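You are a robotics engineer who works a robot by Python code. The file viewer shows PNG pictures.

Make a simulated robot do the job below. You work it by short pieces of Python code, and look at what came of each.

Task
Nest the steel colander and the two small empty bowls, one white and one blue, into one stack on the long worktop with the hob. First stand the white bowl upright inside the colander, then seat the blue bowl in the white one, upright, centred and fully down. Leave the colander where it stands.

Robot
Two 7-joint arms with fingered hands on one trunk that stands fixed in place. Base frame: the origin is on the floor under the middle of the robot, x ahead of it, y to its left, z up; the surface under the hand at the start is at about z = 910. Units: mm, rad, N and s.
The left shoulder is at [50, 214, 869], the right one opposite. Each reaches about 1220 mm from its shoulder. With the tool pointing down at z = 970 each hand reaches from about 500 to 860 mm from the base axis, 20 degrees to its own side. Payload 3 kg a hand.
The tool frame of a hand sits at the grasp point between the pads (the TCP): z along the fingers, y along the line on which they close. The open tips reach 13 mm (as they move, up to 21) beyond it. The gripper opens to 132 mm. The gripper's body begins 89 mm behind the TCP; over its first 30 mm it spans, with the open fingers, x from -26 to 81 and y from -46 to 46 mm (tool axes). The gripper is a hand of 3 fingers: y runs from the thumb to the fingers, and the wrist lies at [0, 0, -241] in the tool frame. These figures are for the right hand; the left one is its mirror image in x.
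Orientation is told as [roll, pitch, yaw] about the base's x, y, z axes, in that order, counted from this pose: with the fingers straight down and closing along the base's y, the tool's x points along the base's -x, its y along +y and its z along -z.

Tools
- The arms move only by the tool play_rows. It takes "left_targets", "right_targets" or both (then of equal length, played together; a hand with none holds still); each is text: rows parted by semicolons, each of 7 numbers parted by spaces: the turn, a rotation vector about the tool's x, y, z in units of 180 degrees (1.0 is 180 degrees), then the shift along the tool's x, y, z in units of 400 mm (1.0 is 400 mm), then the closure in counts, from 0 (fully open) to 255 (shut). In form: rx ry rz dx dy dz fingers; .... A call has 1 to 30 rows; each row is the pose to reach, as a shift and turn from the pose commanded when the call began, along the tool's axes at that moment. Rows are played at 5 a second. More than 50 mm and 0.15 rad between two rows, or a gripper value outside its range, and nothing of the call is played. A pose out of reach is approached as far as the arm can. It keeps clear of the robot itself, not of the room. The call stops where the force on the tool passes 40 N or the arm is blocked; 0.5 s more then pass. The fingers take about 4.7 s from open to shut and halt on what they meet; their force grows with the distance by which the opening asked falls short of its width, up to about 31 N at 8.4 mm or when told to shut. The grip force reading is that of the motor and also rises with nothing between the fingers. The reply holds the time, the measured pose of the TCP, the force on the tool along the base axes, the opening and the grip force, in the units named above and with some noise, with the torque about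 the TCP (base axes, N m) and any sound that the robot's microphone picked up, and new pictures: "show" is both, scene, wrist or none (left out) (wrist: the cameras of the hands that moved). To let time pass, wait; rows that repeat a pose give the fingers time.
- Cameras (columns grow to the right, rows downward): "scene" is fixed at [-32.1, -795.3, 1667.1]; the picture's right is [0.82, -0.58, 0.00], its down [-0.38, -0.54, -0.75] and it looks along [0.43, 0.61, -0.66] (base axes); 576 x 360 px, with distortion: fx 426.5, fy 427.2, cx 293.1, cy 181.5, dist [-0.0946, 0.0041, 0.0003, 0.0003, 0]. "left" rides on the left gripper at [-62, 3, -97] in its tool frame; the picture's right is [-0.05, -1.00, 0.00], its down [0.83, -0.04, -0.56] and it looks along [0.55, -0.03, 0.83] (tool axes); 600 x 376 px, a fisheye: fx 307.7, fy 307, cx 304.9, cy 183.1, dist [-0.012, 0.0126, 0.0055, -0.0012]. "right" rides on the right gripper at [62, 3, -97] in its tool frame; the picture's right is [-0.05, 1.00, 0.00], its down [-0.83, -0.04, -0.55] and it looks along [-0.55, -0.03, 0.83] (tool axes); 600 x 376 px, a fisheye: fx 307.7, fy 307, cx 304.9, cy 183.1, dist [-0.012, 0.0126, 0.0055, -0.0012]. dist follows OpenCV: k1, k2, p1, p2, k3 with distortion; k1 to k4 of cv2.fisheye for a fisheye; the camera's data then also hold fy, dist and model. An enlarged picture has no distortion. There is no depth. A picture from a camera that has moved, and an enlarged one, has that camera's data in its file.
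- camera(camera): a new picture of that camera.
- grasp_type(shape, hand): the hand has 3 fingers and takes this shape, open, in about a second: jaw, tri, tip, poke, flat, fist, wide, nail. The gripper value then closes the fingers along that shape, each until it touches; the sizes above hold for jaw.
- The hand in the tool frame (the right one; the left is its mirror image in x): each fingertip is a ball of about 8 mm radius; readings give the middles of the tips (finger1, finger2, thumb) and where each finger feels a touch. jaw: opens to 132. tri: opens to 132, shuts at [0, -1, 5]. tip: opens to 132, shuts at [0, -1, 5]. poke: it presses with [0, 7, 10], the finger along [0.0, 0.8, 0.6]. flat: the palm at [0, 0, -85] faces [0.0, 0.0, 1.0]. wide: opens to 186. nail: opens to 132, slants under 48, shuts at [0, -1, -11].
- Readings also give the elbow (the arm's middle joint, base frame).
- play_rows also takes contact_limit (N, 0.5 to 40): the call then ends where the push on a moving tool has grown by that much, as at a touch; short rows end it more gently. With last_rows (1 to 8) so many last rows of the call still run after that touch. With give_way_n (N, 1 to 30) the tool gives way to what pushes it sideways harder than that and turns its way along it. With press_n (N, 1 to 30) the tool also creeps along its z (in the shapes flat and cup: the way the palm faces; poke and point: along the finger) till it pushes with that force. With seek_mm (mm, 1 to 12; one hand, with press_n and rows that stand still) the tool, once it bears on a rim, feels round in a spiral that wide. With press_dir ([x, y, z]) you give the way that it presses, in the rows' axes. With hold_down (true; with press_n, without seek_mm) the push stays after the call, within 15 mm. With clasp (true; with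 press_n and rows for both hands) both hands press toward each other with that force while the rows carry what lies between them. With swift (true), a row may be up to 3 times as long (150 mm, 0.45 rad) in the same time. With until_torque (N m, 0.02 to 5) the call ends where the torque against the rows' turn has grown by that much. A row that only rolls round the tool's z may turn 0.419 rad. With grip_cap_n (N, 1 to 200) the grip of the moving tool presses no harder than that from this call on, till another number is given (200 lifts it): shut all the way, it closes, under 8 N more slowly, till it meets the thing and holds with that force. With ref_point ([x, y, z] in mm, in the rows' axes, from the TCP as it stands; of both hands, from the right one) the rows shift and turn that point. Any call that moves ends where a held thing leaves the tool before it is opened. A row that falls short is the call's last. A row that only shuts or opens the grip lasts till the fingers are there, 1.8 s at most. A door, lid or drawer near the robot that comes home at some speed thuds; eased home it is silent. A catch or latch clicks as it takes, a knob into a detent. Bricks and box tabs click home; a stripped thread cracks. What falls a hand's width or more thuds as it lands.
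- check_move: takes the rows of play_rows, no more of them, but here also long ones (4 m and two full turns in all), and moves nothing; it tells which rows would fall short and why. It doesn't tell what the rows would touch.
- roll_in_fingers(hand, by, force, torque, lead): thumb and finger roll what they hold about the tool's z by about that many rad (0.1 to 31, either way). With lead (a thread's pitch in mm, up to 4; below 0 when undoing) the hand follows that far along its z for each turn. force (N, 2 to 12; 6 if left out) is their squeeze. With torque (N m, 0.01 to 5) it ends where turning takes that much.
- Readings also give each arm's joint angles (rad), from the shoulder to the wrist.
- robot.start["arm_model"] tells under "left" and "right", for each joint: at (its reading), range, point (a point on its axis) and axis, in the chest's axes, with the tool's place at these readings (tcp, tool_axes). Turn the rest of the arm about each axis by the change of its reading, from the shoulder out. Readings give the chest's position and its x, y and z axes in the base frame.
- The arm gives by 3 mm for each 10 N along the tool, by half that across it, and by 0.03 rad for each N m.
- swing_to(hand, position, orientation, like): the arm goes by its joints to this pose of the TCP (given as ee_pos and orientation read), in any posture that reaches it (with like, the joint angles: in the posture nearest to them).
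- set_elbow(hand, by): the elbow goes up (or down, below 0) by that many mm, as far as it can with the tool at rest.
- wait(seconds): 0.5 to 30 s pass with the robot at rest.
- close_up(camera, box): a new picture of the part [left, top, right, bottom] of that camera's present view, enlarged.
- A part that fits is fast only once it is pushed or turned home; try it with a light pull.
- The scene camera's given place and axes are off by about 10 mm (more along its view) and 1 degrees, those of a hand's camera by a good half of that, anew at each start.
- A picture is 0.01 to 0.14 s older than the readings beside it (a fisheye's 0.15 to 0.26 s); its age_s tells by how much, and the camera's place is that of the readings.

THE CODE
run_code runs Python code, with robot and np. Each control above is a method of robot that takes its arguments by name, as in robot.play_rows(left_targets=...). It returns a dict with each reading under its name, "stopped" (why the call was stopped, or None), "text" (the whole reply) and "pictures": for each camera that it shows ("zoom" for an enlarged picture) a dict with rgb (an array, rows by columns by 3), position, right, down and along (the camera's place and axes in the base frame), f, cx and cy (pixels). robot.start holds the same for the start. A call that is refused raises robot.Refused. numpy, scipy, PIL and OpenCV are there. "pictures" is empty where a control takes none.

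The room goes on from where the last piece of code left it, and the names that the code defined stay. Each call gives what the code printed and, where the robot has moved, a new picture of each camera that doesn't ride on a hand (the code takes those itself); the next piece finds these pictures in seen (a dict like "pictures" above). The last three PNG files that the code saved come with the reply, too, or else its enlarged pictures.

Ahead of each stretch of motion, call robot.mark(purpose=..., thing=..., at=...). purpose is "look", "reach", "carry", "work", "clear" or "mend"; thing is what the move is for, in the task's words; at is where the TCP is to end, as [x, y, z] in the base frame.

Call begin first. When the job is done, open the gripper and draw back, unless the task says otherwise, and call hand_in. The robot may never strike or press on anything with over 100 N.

Request:
begin()

```text
The code runs in /workdir/runs/start0.
time_s: 0.0
left_ee_pos: [423.3, -107.6, 1181.2]
left_orientation: [0.0, -0.001, -0.55]
left_contact_force: [0.8, -0.2, 0.1]
left_moment: [0.01, -0.01, 0.0]
left_grip_width: 131.8
left_grip_force: 0.0
left_shape: jaw
left_fingertips: [[-11.7, 74.5, 5.1], [11.7, 74.0, 4.9], [0.5, -75.0, 4.0]]
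left_joint angles: [-0.62, 0.091, -0.052, 0.262, 0.103, 0.606, 1.695]
left_elbow: [227.8, 47.3, 1476.3]
right_ee_pos: [352.2, -401.3, 1190.0]
right_orientation: [0.0, 0.0, -0.546]
right_contact_force: [-0.1, -0.4, -0.3]
right_moment: [0.0, 0.04, 0.02]
right_grip_width: 131.9
right_grip_force: 0.1
right_shape: jaw
right_fingertips: [[12.1, 74.2, 5.3], [-11.9, 74.0, 4.8], [0.1, -75.6, 4.0]]
right_joint angles: [0.555, -0.03, 0.0, 0.375, 0.002, 0.578, -1.578]
right_elbow: [140.9, -271.0, 1501.2]
chest position: [-0.3, -0.4, 954.4]
chest axes: [[1.0, 0.0, 0.0], [0.0, 1.0, 0.0], [0.0, 0.0, 1.0]]
at 0 s; pictures: scene
```

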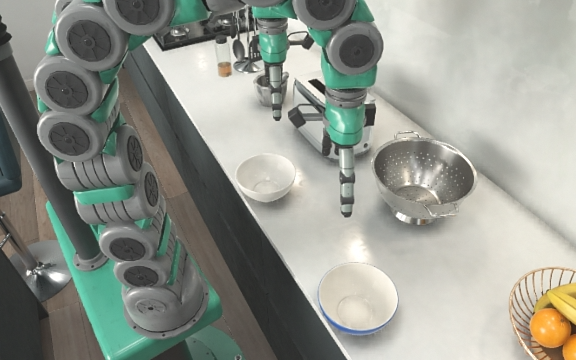

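```python
from PIL import Image
import cv2
print({k:v for k,v in robot.start.items() if k not in ('pictures','text')})
S=robot.start['pictures']['scene']
print({k:v for k,v in S.items() if k!='rgb'})
def save(p,name,s=2):
    im=Image.fromarray(p['rgb'].astype(np.uint8))
    im.resize((im.width*s,im.height*s),Image.LANCZOS).save(name)
L0=robot.camera(camera='left')['pictures']['left']
R0=robot.camera(camera='right')['pictures']['right']
print({k:v for k,v in L0.items() if k!='rgb'})
print({k:v for k,v in R0.items() if k!='rgb'})
save(S,'s.png');save(L0,'l.png');save(R0,'r.png')
```

```text
{'stopped': None, 'time_s': 0.0, 'left_ee_pos': [423.3, -107.6, 1181.2], 'left_orientation': [0.0, -0.001, -0.55], 'left_contact_force': [0.8, -0.2, 0.1], 'left_moment': [0.01, -0.01, 0.0], 'left_grip_width': 131.8, 'left_grip_force': 0.0, 'left_shape': 'jaw', 'left_fingertips': [[-11.7, 74.5, 5.1], [11.7, 74.0, 4.9], [0.5, -75.0, 4.0]], 'left_joint angles': [-0.62, 0.091, -0.052, 0.262, 0.103, 0.606, 1.695], 'left_elbow': [227.8, 47.3, 1476.3], 'right_ee_pos': [352.2, -401.3, 1190.0], 'right_orientation': [0.0, 0.0, -0.546], 'right_contact_force': [-0.1, -0.4, -0.3], 'right_moment': [0.0, 0.04, 0.02], 'right_grip_width': 131.9, 'right_grip_force': 0.1, 'right_shape': 'jaw', 'right_fingertips': [[12.1, 74.2, 5.3], [-11.9, 74.0, 4.8], [0.1, -75.6, 4.0]], 'right_joint angles': [0.555, -0.03, 0.0, 0.375, 0.002, 0.578, -1.578], 'right_elbow': [140.9, -271.0, 1501.2], 'chest position': [-0.3, -0.4, 954.4], 'chest axes': [[1.0, 0.0, 0.0], [0.0, 1.0, 0.0], [0.0, 0.0, 1.0]], 'arm_model': {'left': {'at': [-0.61907, 0.09023, -0.05184, 0.2625, 0.1028, 0.60633, 1.69402], 'range': [[-2.46091, 2.46091], [-0.41888, 0.64577], [-0.62832, 0.62832], [-0.29671, 0.64577], [-2.86234, 2.86234], [-0.68068, 0.68068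], [-3.00197, 3.00197]], 'point': [[50.0, 213.8, -85.0], [66.6, 201.9, 150.0], [97.3, 175.2, 295.9], [226.5, 49.1, 523.0], [284.0, 3.4, 541.6], [423.0, -107.2, 468.8], [423.0, -107.2, 408.8]], 'axis': [[0.0, 0.0, 1.0], [1.741, 2.4431, 0.0], [-1.5696, 1.1185, 0.5344], [2.3989, 3.176, 0.3984], [-0.7585, 0.6037, -0.2454], [1.8681, 2.3473, 0.0003], [-0.0001, -0.0001, 1.0]], 'slides': [False, False, False, False, False, False, False], 'tcp': [423.0, -107.2, 227.5], 'tool_axes': [[-0.8531, 0.5218, 0.0], [0.5218, 0.8531, 0.0001], [0.0001, 0.0001, -1.0]]}, 'right': {'at': [0.55571, -0.03019, -0.00087, 0.37455, 0.00157, 0.57805, -1.5776], 'range': [[-2.46091, 2.46091], [-0.41888, 0.64577], [-0.62832, 0.62832], [-0.29671, 0.64577], [-2.86234, 2.86234], [-0.68068, 0.68068], [-3.00197, 3.00197]], 'point': [[50.0, -213.7, -85.0], [44.2, -210.1, 151.3], [32.6, -202.9, 302.2], [139.7, -268.9, 549.1], [203.2, -308.4, 561.5], [352.1, -400.8, 478.1], [352.1, -400.8, 418.1]], 'axis': [[0.0, 0.0, -1.0], [1.5828, 2.5485, 0.0], [1.6921, -1.0509, 0.1805], [2.1109, 3.3977, -0.0065], [0.8383, -0.5205, 0.1625], [1.5825, 2.5487, -0.0002], [-0.0003, 0.0001, -1.0]], 'slides': [False, False, False, False, False, False, False], 'tcp': [352.0, -400.8, 236.7], 'tool_axes': [[-0.8531, 0.5217, 0.0004], [0.5217, 0.8531, 0.0], [-0.0003, 0.0001, -1.0]]}}}
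{'position': array([ -32.1, -795.3, 1667.1]), 'right': array([ 0.8162, -0.5778,  0.    ]), 'down': array([-0.3807, -0.5378, -0.7523]), 'along': array([ 0.4346,  0.614 , -0.6589]), 'f': 426.5, 'cx': 293.1, 'cy': 181.5, 'fy': 427.2, 'dist': array([-0.0946,  0.0041,  0.0003,  0.0003,  0.    ]), 'model': 'radial', 'age_s': 0.031}
{'position': array([ 478.8, -137.6, 1278.8]), 'right': array([-4.772e-01, -8.788e-01, -6.000e-04]), 'down': array([-0.7319,  0.397 ,  0.5538]), 'along': array([-0.4863,  0.2646, -0.8327]), 'f': 307.7, 'cx': 304.9, 'cy': 183.1, 'fy': 307.0, 'dist': array([-0.012 ,  0.0126,  0.0055, -0.0012]), 'model': 'fisheye', 'age_s': 0.209}
{'position': array([ 300.2, -365.9, 1287.4]), 'right': array([ 5.656e-01,  8.247e-01, -4.000e-04]), 'down': array([ 0.6865, -0.4707,  0.5543]), 'along': array([ 0.4569, -0.3138, -0.8323]), 'f': 307.7, 'cx': 304.9, 'cy': 183.1, 'fy': 307.0, 'dist': array([-0.012 ,  0.0126,  0.0055, -0.0012]), 'model': 'fisheye', 'age_s': 0.171}
at 0 s; pictures: s.png, l.png, r.png
```

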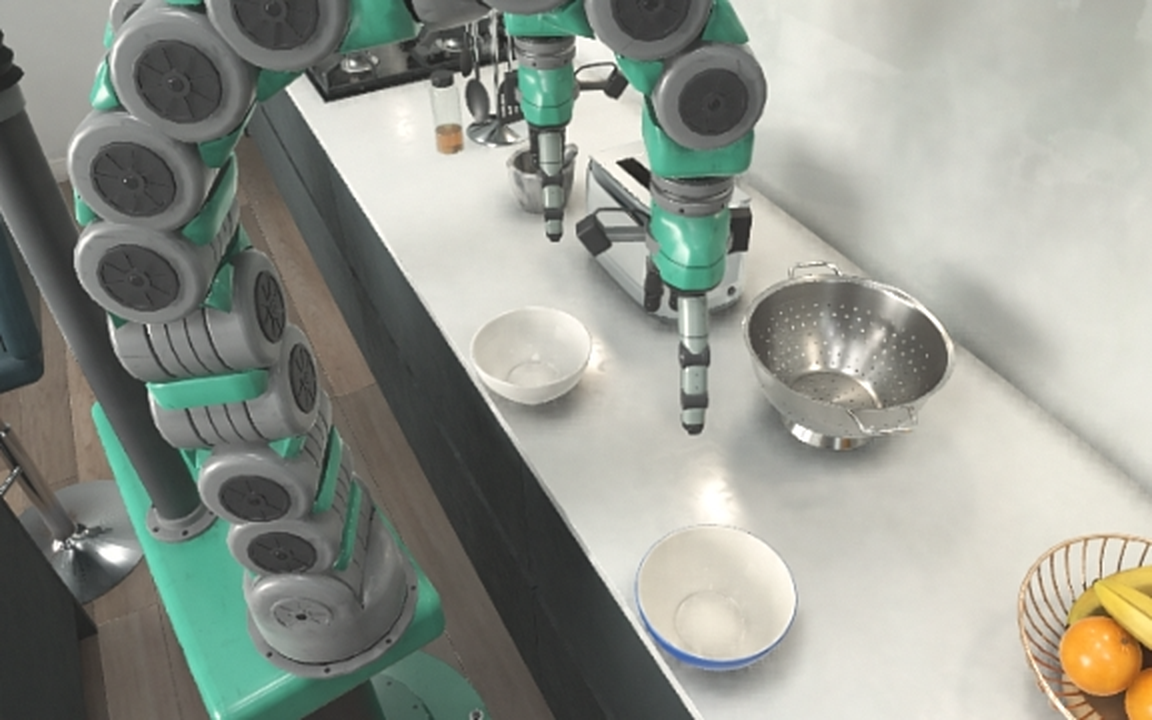

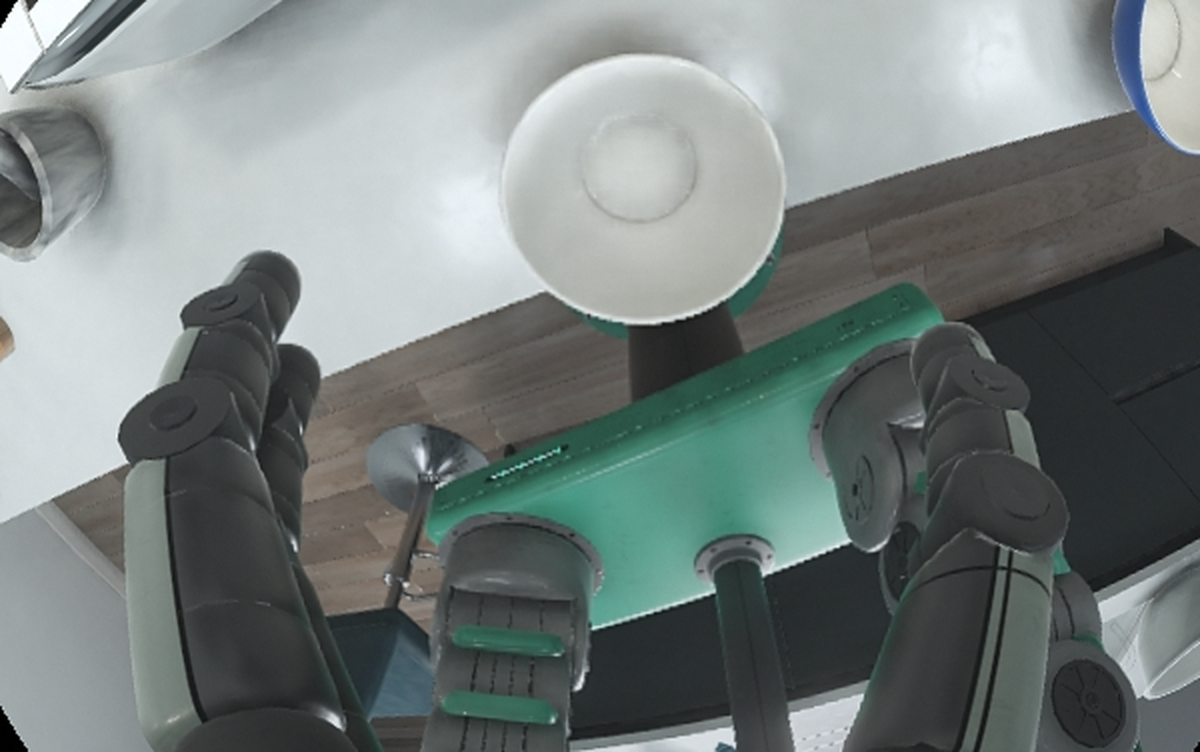

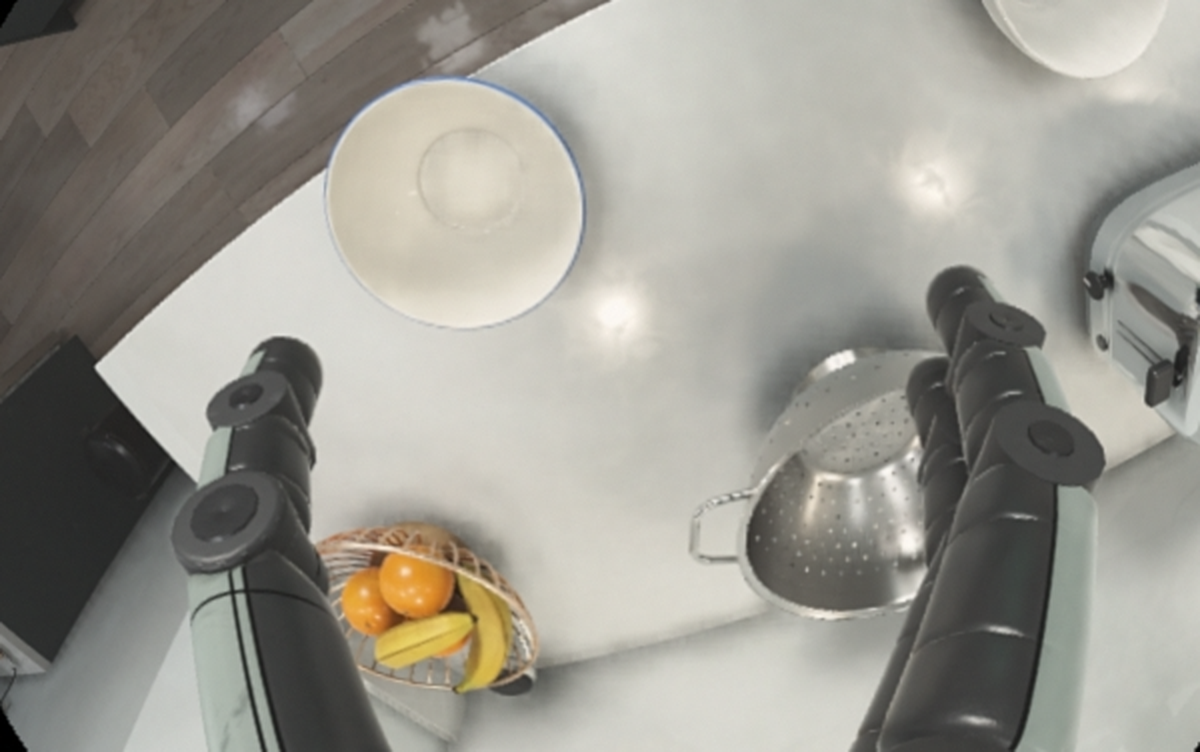

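```python
Z={}
for n,cam,box in [('sw','scene',[225,140,310,215]),('sb','scene',[305,250,410,345]),('sc','scene',[360,120,490,235])]:
    Z[n]=robot.close_up(camera=cam,box=box)['pictures']['zoom']
    print(n,Z[n]['rgb'].shape,{k:v for k,v in Z[n].items() if k!='rgb'})
    save(Z[n],n+'.png',1)
```

```text
sw (358, 576, 3) {'position': array([ -32.1, -795.3, 1667.1]), 'right': array([ 0.8162, -0.5778,  0.    ]), 'down': array([-0.3807, -0.5378, -0.7523]), 'along': array([ 0.4346,  0.614 , -0.6589]), 'f': 2032.9, 'cx': 410.5, 'cy': 198.3, 'age_s': 0.031}
sb (358, 576, 3) {'position': array([ -32.1, -795.3, 1667.1]), 'right': array([ 0.8162, -0.5778,  0.    ]), 'down': array([-0.3807, -0.5378, -0.7523]), 'along': array([ 0.4346,  0.614 , -0.6589]), 'f': 1555.9, 'cx': 48.3, 'cy': -250.1, 'age_s': 0.031}
sc (358, 576, 3) {'position': array([ -32.1, -795.3, 1667.1]), 'right': array([ 0.8162, -0.5778,  0.    ]), 'down': array([-0.3807, -0.5378, -0.7523]), 'along': array([ 0.4346,  0.614 , -0.6589]), 'f': 1301.6, 'cx': -121.9, 'cy': 191.7, 'age_s': 0.031}
at 0 s; pictures: sw.png, sb.png, sc.png
```

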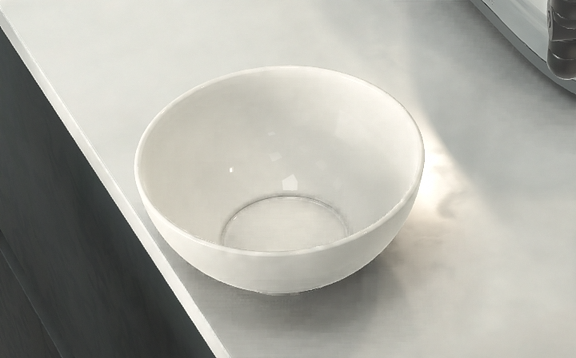

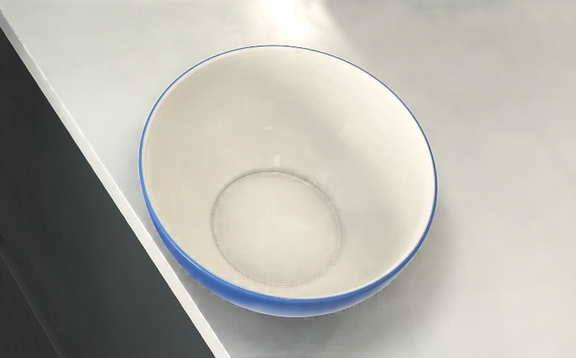

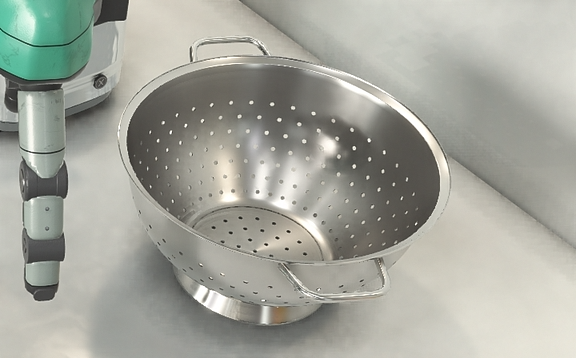

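```python
for n,cam,box in [('lw','left',[240,15,405,175]),('rb','right',[150,25,305,175]),('rc','right',[335,165,480,320])]:
    Z[n]=robot.close_up(camera=cam,box=box)['pictures']['zoom']
    print(n,Z[n]['rgb'].shape,{k:v for k,v in Z[n].items() if k!='rgb'})
    save(Z[n],n+'.png',2)
```

```text
lw (600, 600, 3) {'position': array([ 478.8, -137.6, 1278.8]), 'right': array([-4.772e-01, -8.788e-01, -6.000e-04]), 'down': array([-0.7319,  0.397 ,  0.5538]), 'along': array([-0.4863,  0.2646, -0.8327]), 'f': 969.6, 'cx': 232.4, 'cy': 621.9, 'age_s': 0.209}
rb (600, 600, 3) {'position': array([ 300.2, -365.9, 1287.4]), 'right': array([ 5.656e-01,  8.247e-01, -4.000e-04]), 'down': array([ 0.6865, -0.4707,  0.5543]), 'along': array([ 0.4569, -0.3138, -0.8323]), 'f': 974.6, 'cx': 599.4, 'cy': 619.2, 'age_s': 0.171}
rc (600, 600, 3) {'position': array([ 300.2, -365.9, 1287.4]), 'right': array([ 5.656e-01,  8.247e-01, -4.000e-04]), 'down': array([ 0.6865, -0.4707,  0.5543]), 'along': array([ 0.4569, -0.3138, -0.8323]), 'f': 979.6, 'cx': -89.4, 'cy': 65.0, 'age_s': 0.171}
at 0 s; pictures: lw.png, rb.png, rc.png
```

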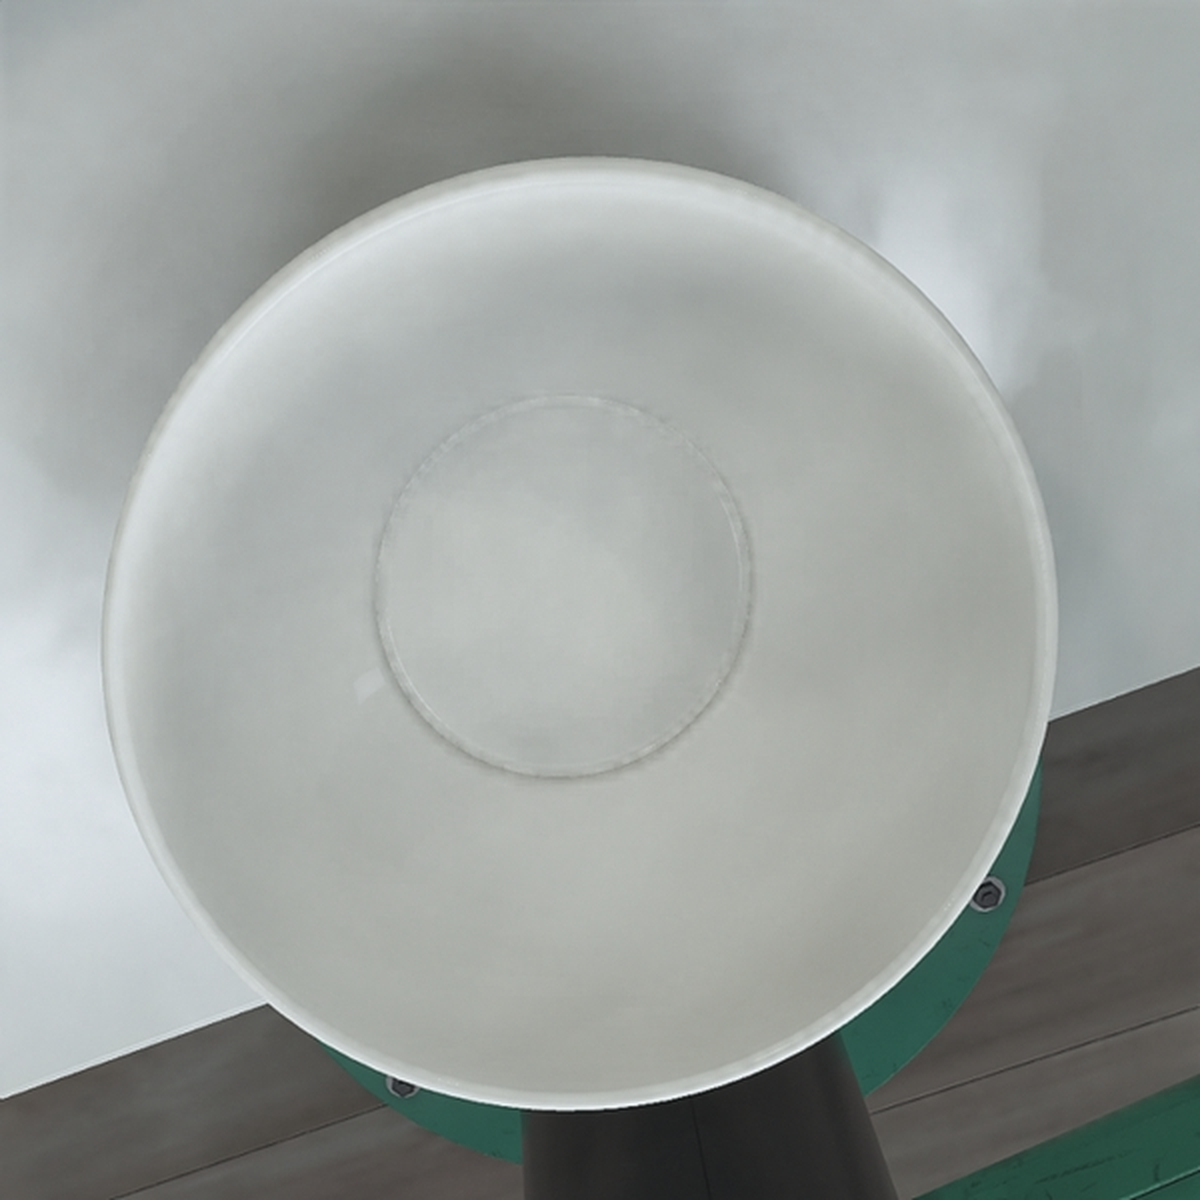

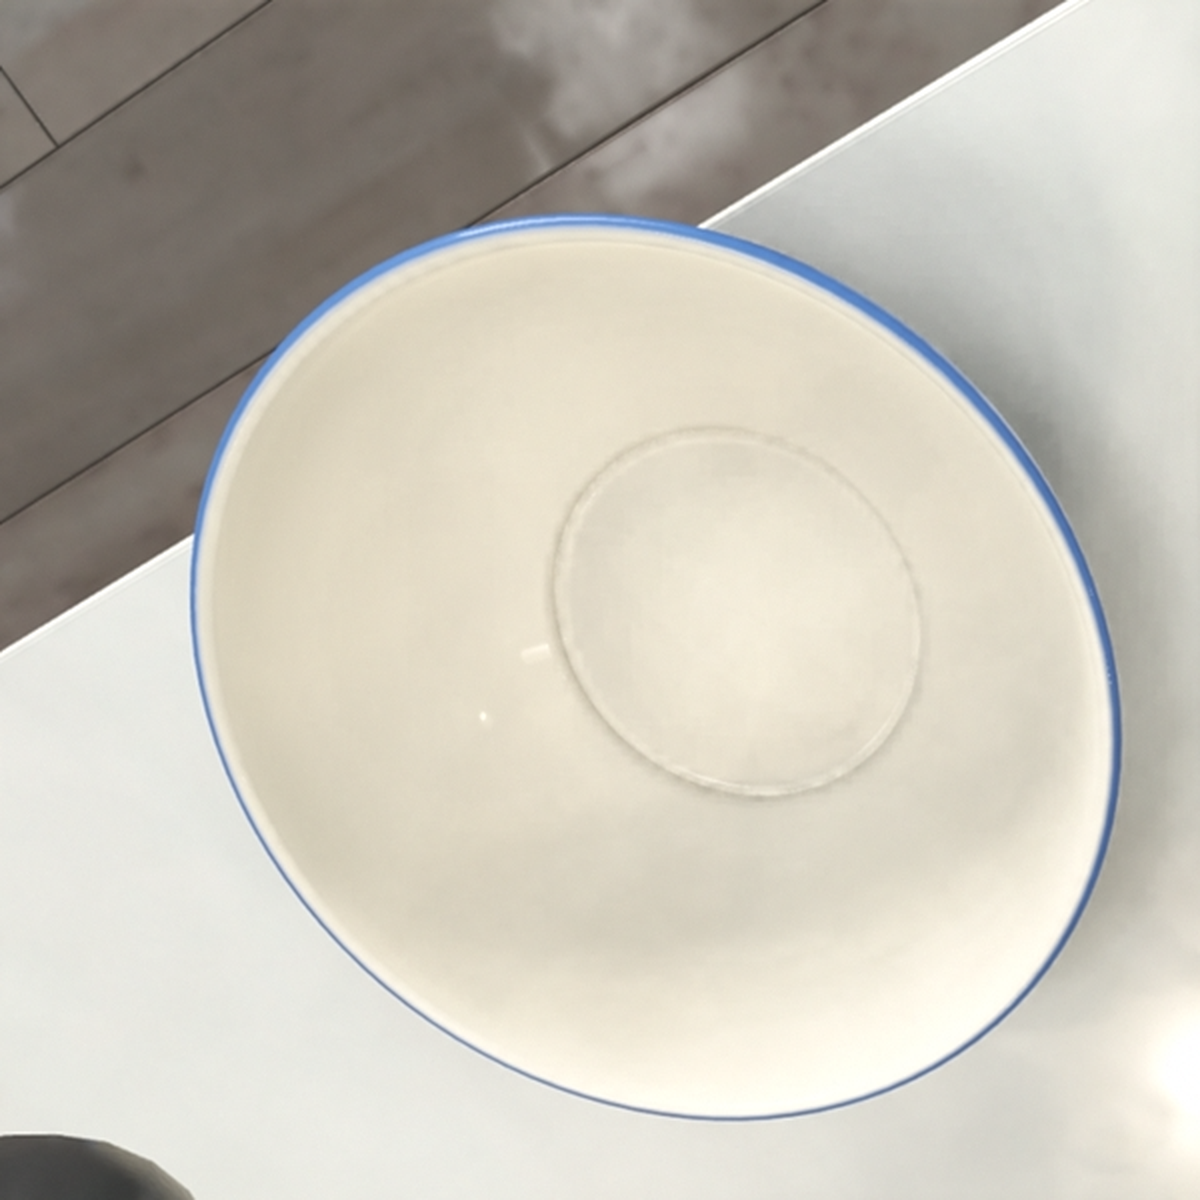

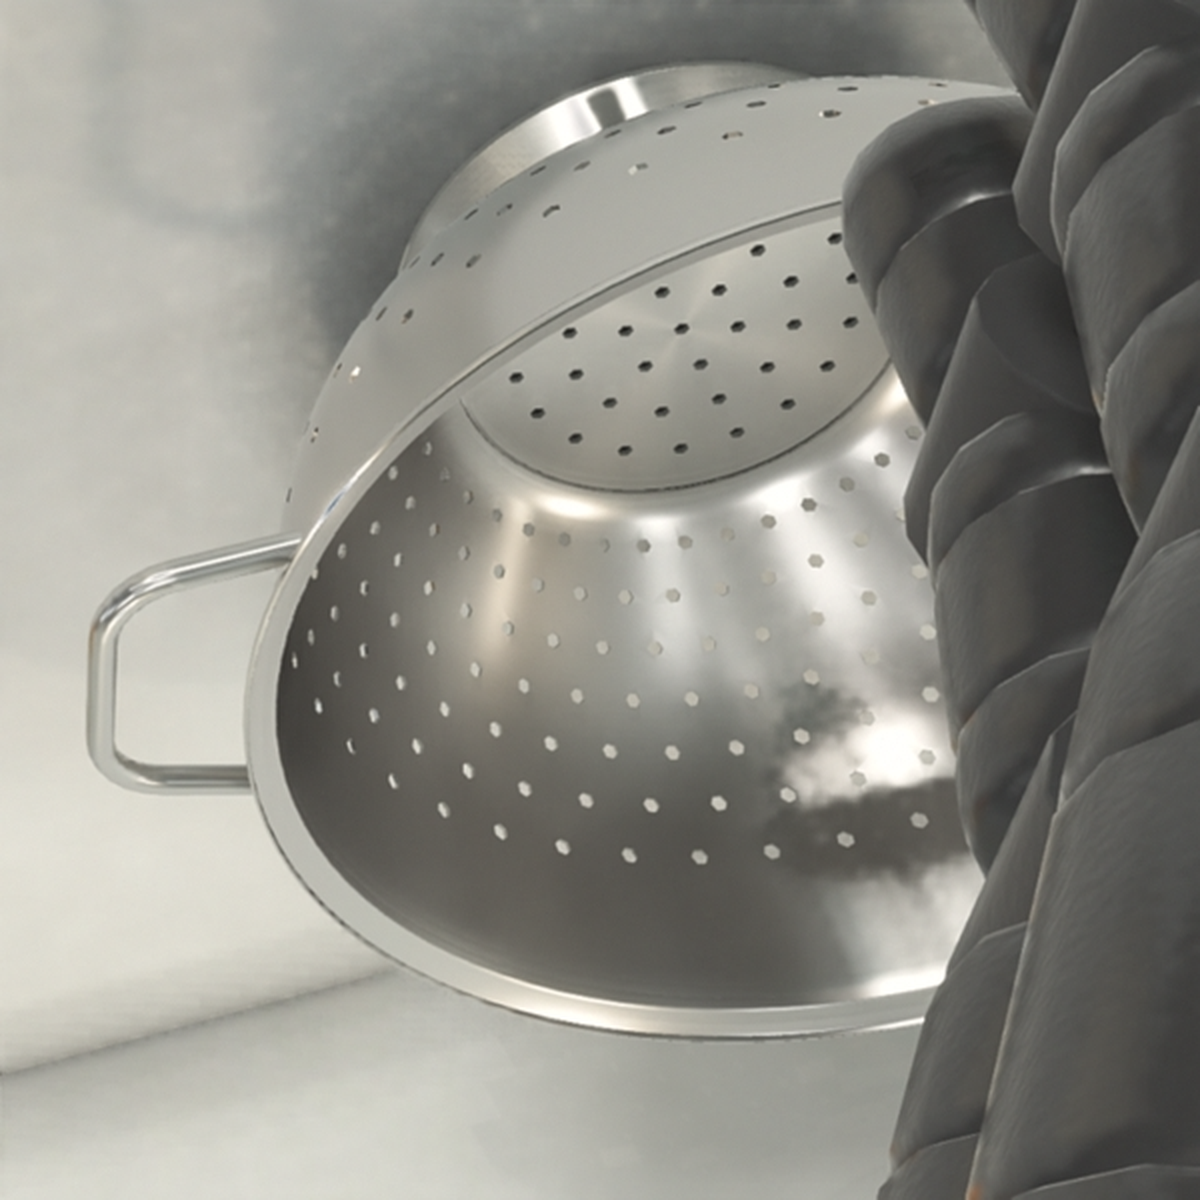

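```python
from scipy.optimize import least_squares
from scipy.spatial.transform import Rotation as Rot
def ray(p,uv):
    uv=np.atleast_2d(np.array(uv,float))
    K=np.array([[p['f'],0,p['cx']],[0,p.get('fy',p['f']),p['cy']],[0,0,1]])
    m=p.get('model')
    if m=='fisheye': n=cv2.fisheye.undistortPoints(uv[:,None,:],K,np.array(p['dist'],float))[:,0]
    elif m=='radial': n=cv2.undistortPoints(uv[:,None,:],K,np.array(p['dist'],float))[:,0]
    else: n=(uv-[p['cx'],p['cy']])/p['f']
    d=n[:,:1]*p['right']+n[:,1:]*p['down']+p['along']
    return d/np.linalg.norm(d,axis=1)[:,None]
def proj(p,X):
    X=np.atleast_2d(X)-p['position']
    c=np.stack([X@p['right'],X@p['down'],X@p['along']],1)
    K=np.array([[p['f'],0,p['cx']],[0,p.get('fy',p['f']),p['cy']],[0,0,1]])
    m=p.get('model')
    if m=='fisheye': return cv2.fisheye.projectPoints(c[:,None,:].copy(),np.zeros(3),np.zeros(3),K,np.array(p['dist'],float))[0][:,0]
    if m=='radial': return cv2.projectPoints(c,np.zeros(3),np.zeros(3),K,np.array(p['dist'],float))[0][:,0]
    return c[:,:2]/c[:,2:]*p['f']+[p['cx'],p['cy']]
def onz(p,uv,z):
    d=ray(p,uv); t=(z-p['position'][2])/d[:,2]
    return p['position']+d*t[:,None]
def circ(P):
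    A=np.c_[2*P[:,:2],np.ones(len(P))]; s=np.linalg.lstsq(A,(P[:,:2]**2).sum(1),rcond=None)[0]
    r=np.sqrt(s[2]+s[0]**2+s[1]**2)
    return np.array([s[0],s[1],r,np.std(np.linalg.norm(P[:,:2]-s[:2],axis=1))])
pts={}
pts['sw']=np.array([(134,165),(160,111),(200,84),(240,70),(285,65),(340,72),(390,97),(415,123),(425,157),(410,199),(370,232),(330,249),(270,256),(210,249),(160,217),(141,190)],float)
pts['lw']=np.array([(101,650),(135,470),(200,352),(300,252),(450,177),(590,155),(750,183),(900,272),(1010,415),(1058,610),(1040,755),(975,895),(836,1033),(700,1094),(580,1111),(420,1085),(270,1003),(160,870)],float)/2
pts['sb']=np.array([(139,160),(152,109),(190,68),(230,50),(275,44),(330,54),(380,81),(420,126),(438,185),(425,232),(390,274),(350,294),(300,301),(240,291),(190,262),(155,217)],float)
pts['rb']=np.array([(190,590),(210,465),(275,350),(370,268),(467,229),(590,212),(700,227),(850,286),(1000,410),(1090,570),(1122,740),(1090,900),(1000,1025),(880,1095),(730,1121),(560,1091),(400,1000),(280,870),(210,720)],float)/2
pts['sc']=np.array([(117,140),(128,105),(160,76),(200,60),(250,55),(310,64),(370,86),(420,122),(445,157),(451,185),(440,217),(410,245),(370,260),(310,265),(240,255),(180,226),(135,183)],float)
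pts['rc']=np.array([(244,715),(262,620),(300,540),(380,440),(480,360),(600,283),(720,232),(835,200),(260,810),(320,905),(400,965),(500,1010),(620,1035),(750,1042),(900,1028)],float)/2
for a,b in [('sw','lw'),('sb','rb'),('sc','rc')]:
    for z in ([960,970,980,990,1000] if a!='sc' else [1010,1020,1030,1040,1050,1060]):
        print(a,z,circ(onz(Z[a],pts[a],z)).round(1),circ(onz(Z[b],pts[b],z)).round(1))
```

```text
sw 960 [396.9 -67.   79.2   1. ] [ 379.4 -105.    78.9    0.4]
sw 970 [390.8 -77.3  78.    1. ] [ 382.5 -106.    76.4    0.4]
sw 980 [384.7 -87.6  76.9   0.9] [ 385.6 -107.    73.9    0.4]
sw 990 [378.7 -97.9  75.8   0.9] [ 388.7 -108.    71.4    0.4]
sw 1000 [ 372.6 -108.2   74.7    0.9] [ 3.918e+02 -1.090e+02  6.900e+01  3.000e-01]
sb 960 [ 345.2 -480.4   78.5    0.6] [ 3.410e+02 -5.048e+02  7.840e+01  3.000e-01]
sb 970 [ 339.9 -484.9   77.4    0.6] [ 3.397e+02 -5.006e+02  7.610e+01  3.000e-01]
sb 980 [ 334.6 -489.3   76.2    0.6] [ 3.385e+02 -4.963e+02  7.370e+01  3.000e-01]
sb 990 [ 329.2 -493.8   75.1    0.6] [ 3.372e+02 -4.921e+02  7.130e+01  3.000e-01]
sb 1000 [ 323.9 -498.2   74.     0.6] [ 3.360e+02 -4.878e+02  6.890e+01  3.000e-01]
sc 1010 [ 690.6 -327.5  129.1    1.2] [ 691.3 -365.3  132.4    0.7]
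sc 1020 [ 679.6 -334.6  127.1    1.2] [ 677.2 -365.4  127.6    0.7]
sc 1030 [ 668.6 -341.7  125.2    1.2] [ 663.1 -365.4  122.9    0.7]
sc 1040 [ 657.6 -348.8  123.2    1.2] [ 6.490e+02 -3.654e+02  1.181e+02  6.000e-01]
sc 1050 [ 646.6 -356.   121.2    1.2] [ 6.349e+02 -3.654e+02  1.133e+02  6.000e-01]
sc 1060 [ 635.6 -363.1  119.3    1.1] [ 6.208e+02 -3.654e+02  1.085e+02  6.000e-01]
at 0 s; pictures: none, as the robot has not moved
```

```python
np.set_printoptions(suppress=True,linewidth=150)
for n,cam,box in [('lb','left',[535,0,600,90]),('rw','right',[480,0,595,55]),('sf','scene',[255,85,375,225])]:
    Z[n]=robot.close_up(camera=cam,box=box)['pictures']['zoom']
    print(n,Z[n]['rgb'].shape,{k:v for k,v in Z[n].items() if k!='rgb'})
    save(Z[n],n+'.png',2)
```

```text
lb (600, 600, 3) {'position': array([ 478.8, -137.6, 1278.8]), 'right': array([-0.4772, -0.8788, -0.0006]), 'down': array([-0.7319,  0.397 ,  0.5538]), 'along': array([-0.4863,  0.2646, -0.8327]), 'f': 783.5, 'cx': -759.4, 'cy': 876.6, 'age_s': 0.209}
rw (600, 600, 3) {'position': array([ 300.2, -365.9, 1287.4]), 'right': array([ 0.5656,  0.8247, -0.0004]), 'down': array([ 0.6865, -0.4707,  0.5543]), 'along': array([ 0.4569, -0.3138, -0.8323]), 'f': 609.9, 'cx': -420.6, 'cy': 776.6, 'age_s': 0.171}
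sf (358, 576, 3) {'position': array([ -32.1, -795.3, 1667.1]), 'right': array([ 0.8162, -0.5778,  0.    ]), 'down': array([-0.3807, -0.5378, -0.7523]), 'along': array([ 0.4346,  0.614 , -0.6589]), 'f': 1085.4, 'cx': 231.6, 'cy': 247.3, 'age_s': 0.031}
at 0 s; pictures: lb.png, rw.png, sf.png
```

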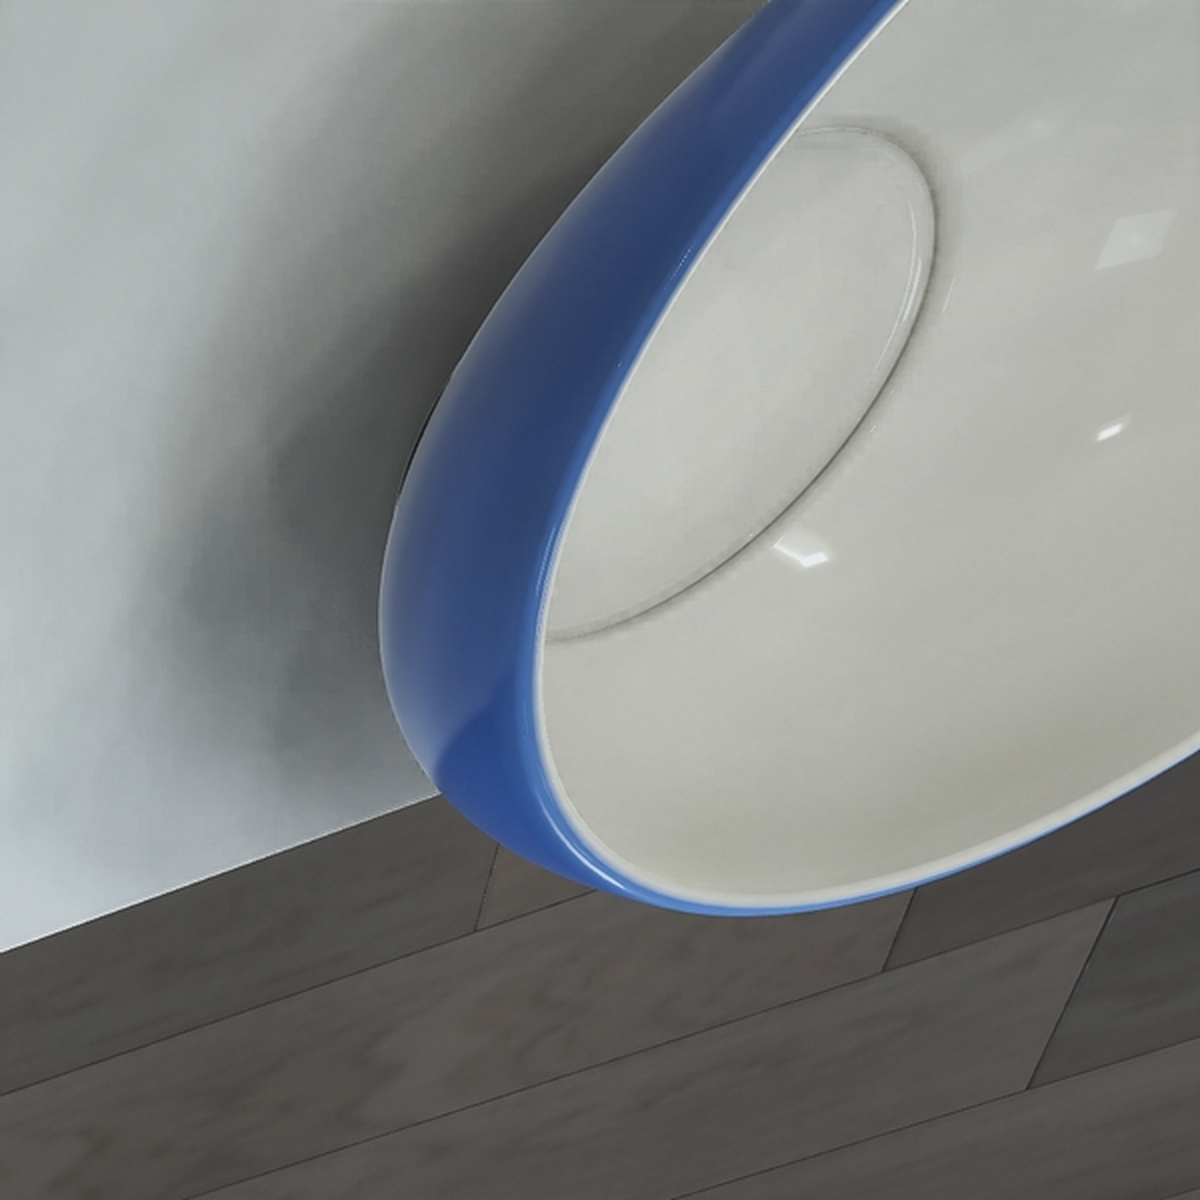

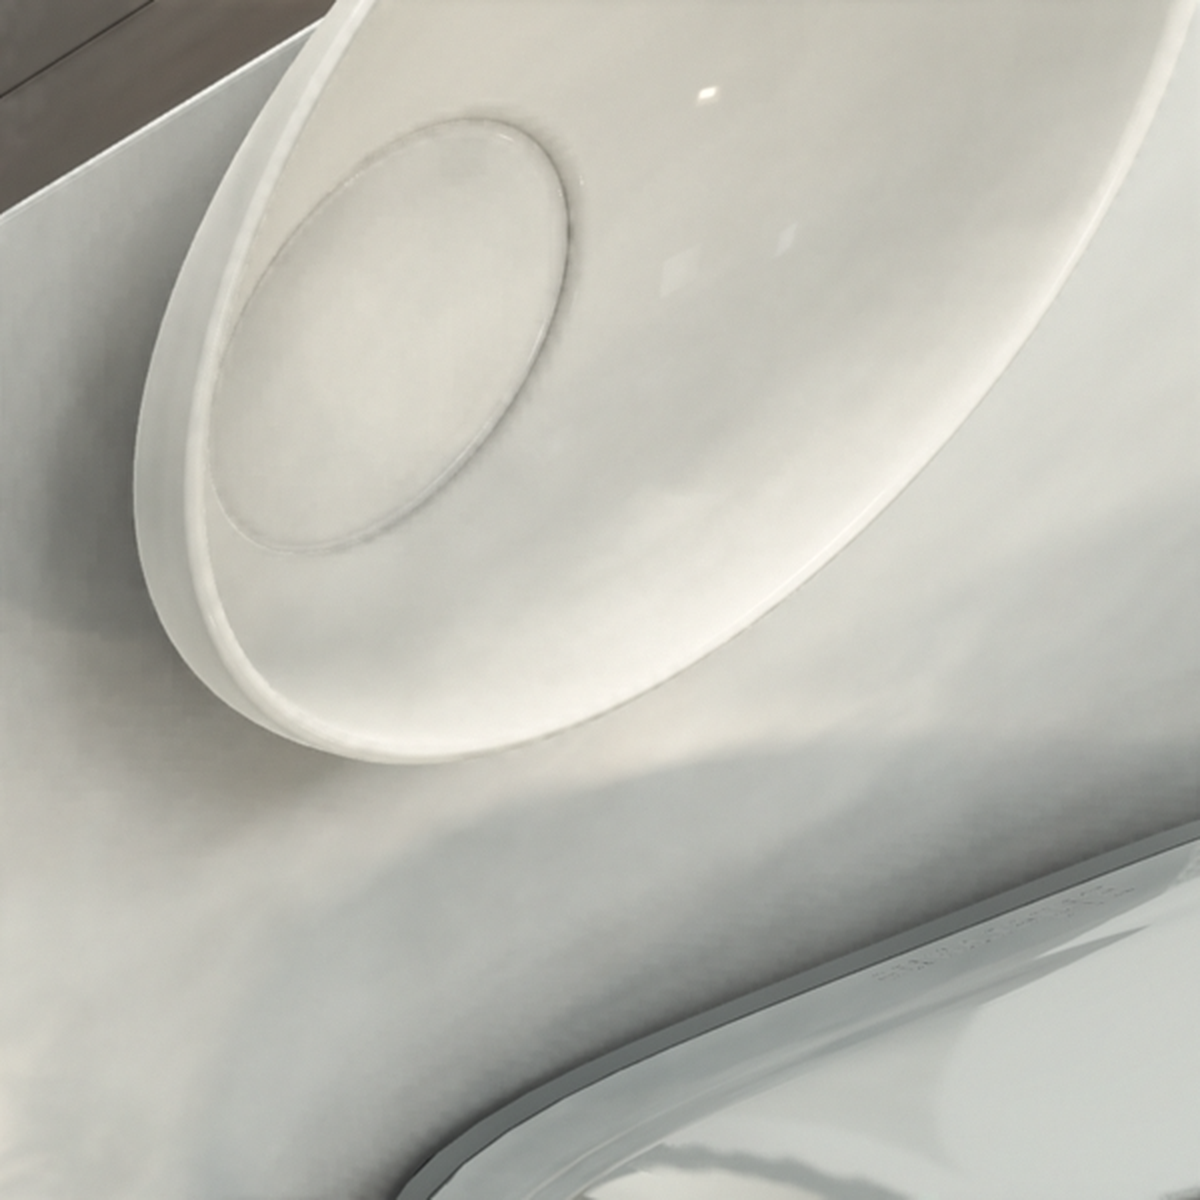

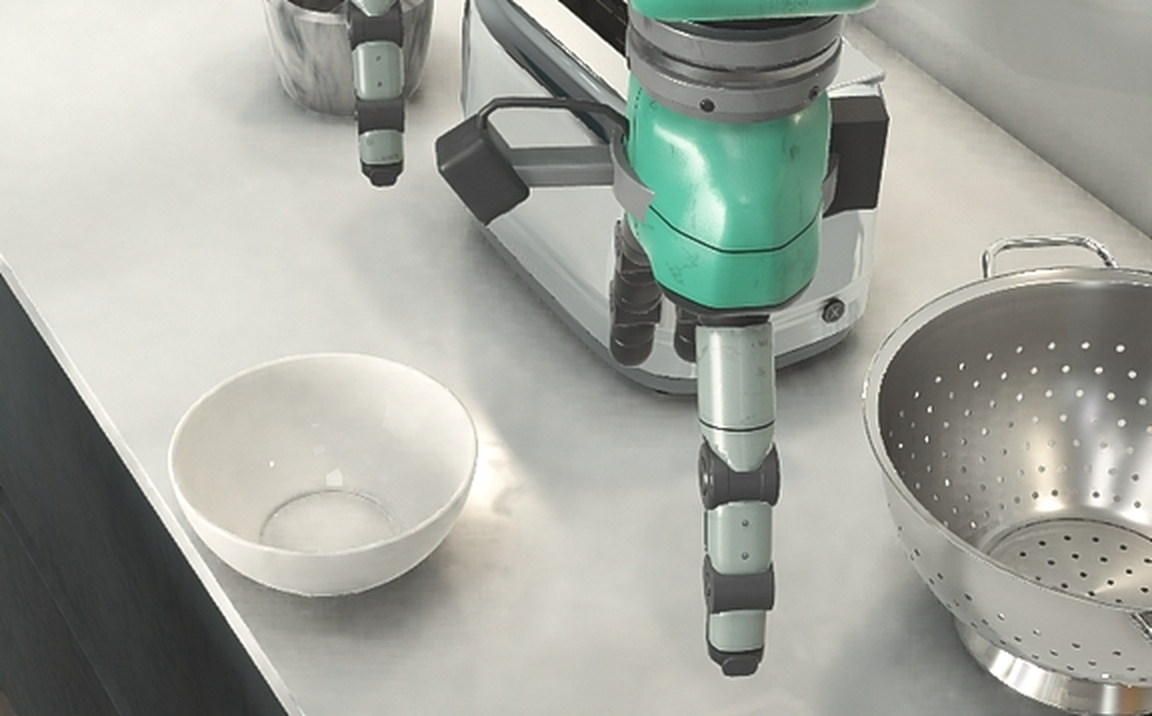

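```python
R00=np.diag([-1.,1,-1])
def Rof(o): return Rot.from_euler('xyz',o).as_matrix()@R00
st=robot.start
def tips(r,h): return np.array(r[h+'_ee_pos'])+np.array(r[h+'_fingertips'])@Rof(r[h+'_orientation']).T
print(proj(Z['sf'],tips(st,'right'))*2,proj(Z['sf'],tips(st,'left'))*2)
print(proj(L0,tips(st,'left'))*2,proj(R0,tips(st,'right'))*2)
A=lambda l,s=2:np.array(l,float)/s
obs=[('s','sw','W',pts['sw'],0),('l','lw','W',pts['lw'],0),('s','sb','B',pts['sb'],0),('r','rb','B',pts['rb'],0),('s','sc','C',pts['sc'],0),('r','rc','C',pts['rc'],0),
('l','lb','B',A([(1190,755),(1100,808),(1000,858),(900,893),(800,913),(720,916),(650,907)]),0),
('l','lb','B',A([(900,5),(790,135),(700,258),(630,380),(570,510),(540,640),(545,770),(580,845)]),-2),
('r','rw','W',A([(1197,25),(1130,170),(1050,305),(960,420),(860,532),(740,633),(600,716),(500,752),(400,765)]),0),
('r','rw','W',A([(345,10),(275,160),(222,310),(195,480),(207,600),(260,695)]),-2),
('l','lw','w',A([(376,590),(405,485),(480,413),(565,394),(660,422),(725,485),(753,580),(725,680),(650,757),(560,778),(470,751),(400,680)]),0),
('r','rw','w',A([(470,118),(540,147),(570,230),(545,340),(480,445),(390,525),(300,554),(240,530),(235,335),(290,235),(370,157)]),0),
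('r','rb','b',A([(553,585),(580,495),(640,442),(720,427),(810,452),(885,530),(922,630),(900,720),(840,778),(760,797),(680,775),(590,695)]),0),
('l','lb','b',A([(850,126),(910,152),(936,230),(915,330),(850,440),(770,527),(680,595),(580,637)]),0),
('s','sb','b',A([(213,222),(230,184),(276,170),(320,190),(341,235),(320,273),(280,286),(235,269)],1),0),
('s','sw','w',A([(222,235),(240,207),(285,195),(325,203),(349,230)],1),0),
('r','rc','c',A([(463,405),(500,450),(560,481),(640,492),(720,479),(800,444),(860,396),(888,363)]),0),
('s','sc','c',A([(192,224),(215,210),(245,206),(280,213),(310,234),(323,257)],1),0),
('s','sc','F',A([(174,275),(190,298),(220,315),(260,324),(295,320),(318,307)],1),0),
('r','rc','F',A([(405,255),(440,190),(520,123),(610,80),(710,61),(790,70)]),0),
]
edge=[('l','lw',A([(0,1099),(268,1004),(1052,720),(1199,666)])),('l','lb',A([(0,952),(438,795)])),('r','rb',A([(0,651),(190,535),(700,225),(1065,0)])),('r','rw',A([(0,213),(322,17)])),
('s','sw',A([(0,19),(224,357)],1)),('s','sb',A([(0,14),(228,357)],1))]
pp=[('s','sf',A([(737,655)]),tips(st,'right')[2]),('s','sf',A([(381,170)]),tips(st,'left')[2]),('s','sf',A([(630,343)]),tips(st,'right')[0])]
def adj(p,e):
    q=dict(p); R=Rot.from_rotvec(e[3:]).as_matrix()
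    q['position']=p['position']+e[:3]
    for k in('right','down','along'): q[k]=R@p[k]
    return q
def unpack(x):
    E={'s':x[0:6],'l':x[6:12],'r':x[12:18]}
    v=x[18:]
    C={'W':v[0:4],'B':v[4:8],'C':v[8:12],'w':np.r_[v[0:2],v[12:14]],'b':np.r_[v[4:6],v[14:16]],'c':np.r_[v[8:10],v[16:18]],'F':np.r_[v[8:10],v[21]+1,v[18]]}
    return E,C,v[19:22]
def res(x):
    E,C,ed=unpack(x); r=[]
    for c,n,o,uv,dr in obs:
        P=onz(adj(Z[n],E[c]),uv,C[o][2]); r+=list((np.linalg.norm(P[:,:2]-C[o][:2],axis=1)-C[o][3]-dr)/(1.5 if c=='s' else 1))
    for c,n,uv in edge:
        P=onz(adj(Z[n],E[c]),uv,ed[2]); r+=list((P[:,0]-ed[0]-ed[1]*P[:,1])/(3 if c=='s' else 1))
    for c,n,uv,X in pp: r+=list((proj(adj(Z[n],E[c]),X)-uv).ravel()/2.5)
    r+=list(E['s']/[8,8,8,.012,.012,.012])+list(E['l']/[4,4,4,.007,.007,.007])+list(E['r']/[4,4,4,.007,.007,.007])+[(ed[2]-910)/3]
    return np.array(r)
x0=np.r_[np.zeros(18),385,-107,980,74,338,-496,980,74,665,-360,1030,123,920,35,920,35,935,50,60,330,0.1,910]
sol=least_squares(res,x0,x_scale='jac'); E,C,ed=unpack(sol.x)
sd=np.sqrt(np.diag(np.linalg.inv(sol.jac.T@sol.jac)))
print(sol.cost,len(sol.fun)); 
for k in E: print(k,E[k].round(4))
for k in C: print(k,C[k].round(1))
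print(ed,sd[18:].round(1)); print(sol.fun.round(1))
```

```text
[[654.09062728 373.81840439]
 [720.34754763 370.19254649]
 [759.05003131 667.92659113]] [[422.19947057   9.86860451]
 [371.44115751  11.7032412 ]
 [411.28858144 187.74515303]]
[[254.5466257  282.61527843]
 [279.65776291 376.03781733]
 [948.51674142 366.12882848]] [[966.38417109 279.19039803]
 [942.54838754 376.02436798]
 [269.50914028 364.09193111]]
28.836679906411046 254
s [11.5135  5.8664 -1.6708 -0.0094  0.0158 -0.0121]
l [ 1.2852 -0.4476  2.2698  0.0007  0.0006 -0.0031]
r [-2.9996  2.666   2.2897 -0.0086  0.0067  0.0044]
W [ 385.7 -106.6  978.5   75. ]
B [ 334.3 -498.3  978.8   74.7]
C [ 652.7 -364.4 1034.   120. ]
w [ 385.7 -106.6  921.    34.1]
b [ 334.3 -498.3  919.9   34.3]
c [ 652.7 -364.4  928.3   53.2]
F [ 652.7 -364.4  910.6   62.5]
[338.79360527   0.12796566 909.55321105] [1.8 2.4 2.2 0.5 1.8 1.9 2.1 0.5 2.7 2.2 2.2 0.8 2.5 0.3 2.5 0.3 2.9 0.9 1.3 2.1 0.  2.3]
[-0.2 -0.2 -0.1  0.2  0.2 -0.1 -0.8 -0.4 -0.   0.1 -0.2  0.1 -0.3  0.6 -0.9 -0.9  0.1  0.1  0.2  0.2 -0.  -0.1 -0.4 -0.7 -0.7 -0.5 -0.1  0.2  0.6
  0.4  0.  -0.6 -0.5 -0.4  0.2 -0.1 -0.1 -0.1  0.1  0.  -0.1 -0.   0.4 -0.5 -0.3 -0.2 -0.1  0.6  0.7 -0.   0.2  0.3  0.1  0.  -0.3 -0.1 -0.2  0.1
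  0.5 -0.   0.1  0.4  0.6  0.3  0.1  0.1 -0.3 -0.3 -0.2  0.2 -0.5 -0.5  0.4  0.5 -1.  -0.9 -0.5  0.4  0.7  0.2  0.2 -0.1 -0.5  0.7 -0.5 -1.1 -0.1
  0.1  0.4  0.5 -0.2  0.6  0.2 -0.6 -0.3 -0.1 -0.3  0.2  0.1  0.4  0.6 -0.4 -0.2  0.2 -0.  -0.3 -0.3  0.2  0.2 -0.1 -0.  -0.4 -0.1 -0.4 -0.2  0.4
  1.2  0.5  0.3 -0.5  0.1  0.1 -0.1 -0.1  0.1  2.5  0.6 -0.1 -0.3  0.1  0.2  0.2  0.5  0.8  0.3 -0.3 -0.1  0.3  0.   0.6  0.1 -0.5 -0.3 -0.1 -0.5
 -0.1 -0.1 -0.2  0.2  0.4  0.1 -1.  -0.3 -0.1  0.3  0.2  0.3  0.   0.1 -0.9  0.1  0.2  0.3  0.4 -0.2 -0.4  0.1 -0.2 -0.4  0.1  0.2  0.2  0.2  0.1
 -0.5 -0.2 -0.  -0.4 -0.2 -0.4  0.2  0.3 -0.1  0.7 -0.3 -0.2  0.2 -0.2 -0.4 -0.3  0.1 -0.1 -0.4 -0.7 -0.4  0.7  0.3  0.5  1.2  0.4  0.7  0.3  0.8
 -0.3 -0.6 -0.3 -0.  -0.1  0.4 -0.5 -0.2  0.3  0.2  0.  -0.3 -0.   0.2  0.3  0.1 -0.3 -0.2  0.2 -0.   0.3  0.5 -0.7 -0.5 -0.5 -0.2 -0.1 -0.9  0.3
 -1.3 -0.2  1.6  1.4  0.7 -0.2 -0.8  1.3 -1.   0.3 -0.1  0.6  0.1  0.1 -0.4 -0.7  0.7  0.6 -1.2  1.   0.6 -0.1]
at 0 s; pictures: none, as the robot has not moved
```

```python
cmd={h:(np.array(st[h+'_ee_pos']),Rof(st[h+'_orientation'])) for h in('left','right')}
def rowtxt(h,poses):
    p0,R0_=cmd[h]; out=[]
    for p,R,g in poses:
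        rv=Rot.from_matrix(R0_.T@R).as_rotvec()/np.pi; d=R0_.T@(np.array(p)-p0)/400
        out.append(' '.join('%.5f'%v for v in np.r_[rv,d])+' %d'%round(g))
    return '; '.join(out)
def chk(h,poses):
    return robot.check_move(**{h+'_targets':rowtxt(h,poses)})
for h,p in [('left',[386,-107,962]),('left',[653,-364,985]),('left',[653,-364,1110]),('right',[386,-107,962]),('right',[334,-498,962]),('right',[653,-364,985]),('right',[653,-364,1110])]:
    r=chk(h,[(p,Rof([0,0,-0.55]),0)]); print(h,p,r['text'])
print(r.keys())
```

```text
left [386, -107, 962] every row is in reach
left fingertips at the last pose, as now bent (base frame): [[434.0, -50.0, 957.0], [414.0, -37.0, 957.0], [346.0, -170.0, 958.0]]
left [653, -364, 985] left hand would fall short: row 1 (row 1: joint 6 at its end (1 is at the shoulder); short by 122.0 mm and 0.0 rad; no clear posture reaches the last pose from here; it does with the tool turned by [-0.14, -0.227, 0.0] rad about the base axes)
left fingertips at the last pose, as now bent (base frame): [[702.0, -306.0, 980.0], [681.0, -294.0, 980.0], [614.0, -427.0, 981.0]]
left [653, -364, 1110] left hand would fall short: row 1 (row 1: joint 6 at its end (1 is at the shoulder); short by 204.0 mm and 0.0 rad; no clear posture reaches the last pose from here; it does with the tool turned by [-0.279, -0.454, 0.0] rad about the base axes)
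left fingertips at the last pose, as now bent (base frame): [[702.0, -306.0, 1105.0], [681.0, -294.0, 1105.0], [614.0, -427.0, 1106.0]]
right [386, -107, 962] right hand would fall short: row 1 (row 1: the arm would meet the other arm; short by 130.0 mm and 0.0 rad; no clear posture reaches the last pose from here; it does with the tool turned by [0.052, -0.262, 0.0] rad about the base axes)
right fingertips at the last pose, as now bent (base frame): [[415.0, -37.0, 958.0], [436.0, -50.0, 958.0], [347.0, -170.0, 959.0]]
right [334, -498, 962] every row is in reach
right fingertips at the last pose, as now bent (base frame): [[362.0, -428.0, 957.0], [383.0, -441.0, 957.0], [294.0, -561.0, 958.0]]
right [653, -364, 985] every row is in reach
right fingertips at the last pose, as now bent (base frame): [[682.0, -295.0, 980.0], [702.0, -308.0, 980.0], [614.0, -428.0, 981.0]]
right [653, -364, 1110] every row is in reach
right fingertips at the last pose, as now bent (base frame): [[682.0, -295.0, 1105.0], [702.0, -308.0, 1105.0], [614.0, -428.0, 1106.0]]
dict_keys(['stopped', 'text', 'every row is in reach', 'right fingertips at the last pose, as now bent (base frame)', 'pictures'])
at 0 s; pictures: scene
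```

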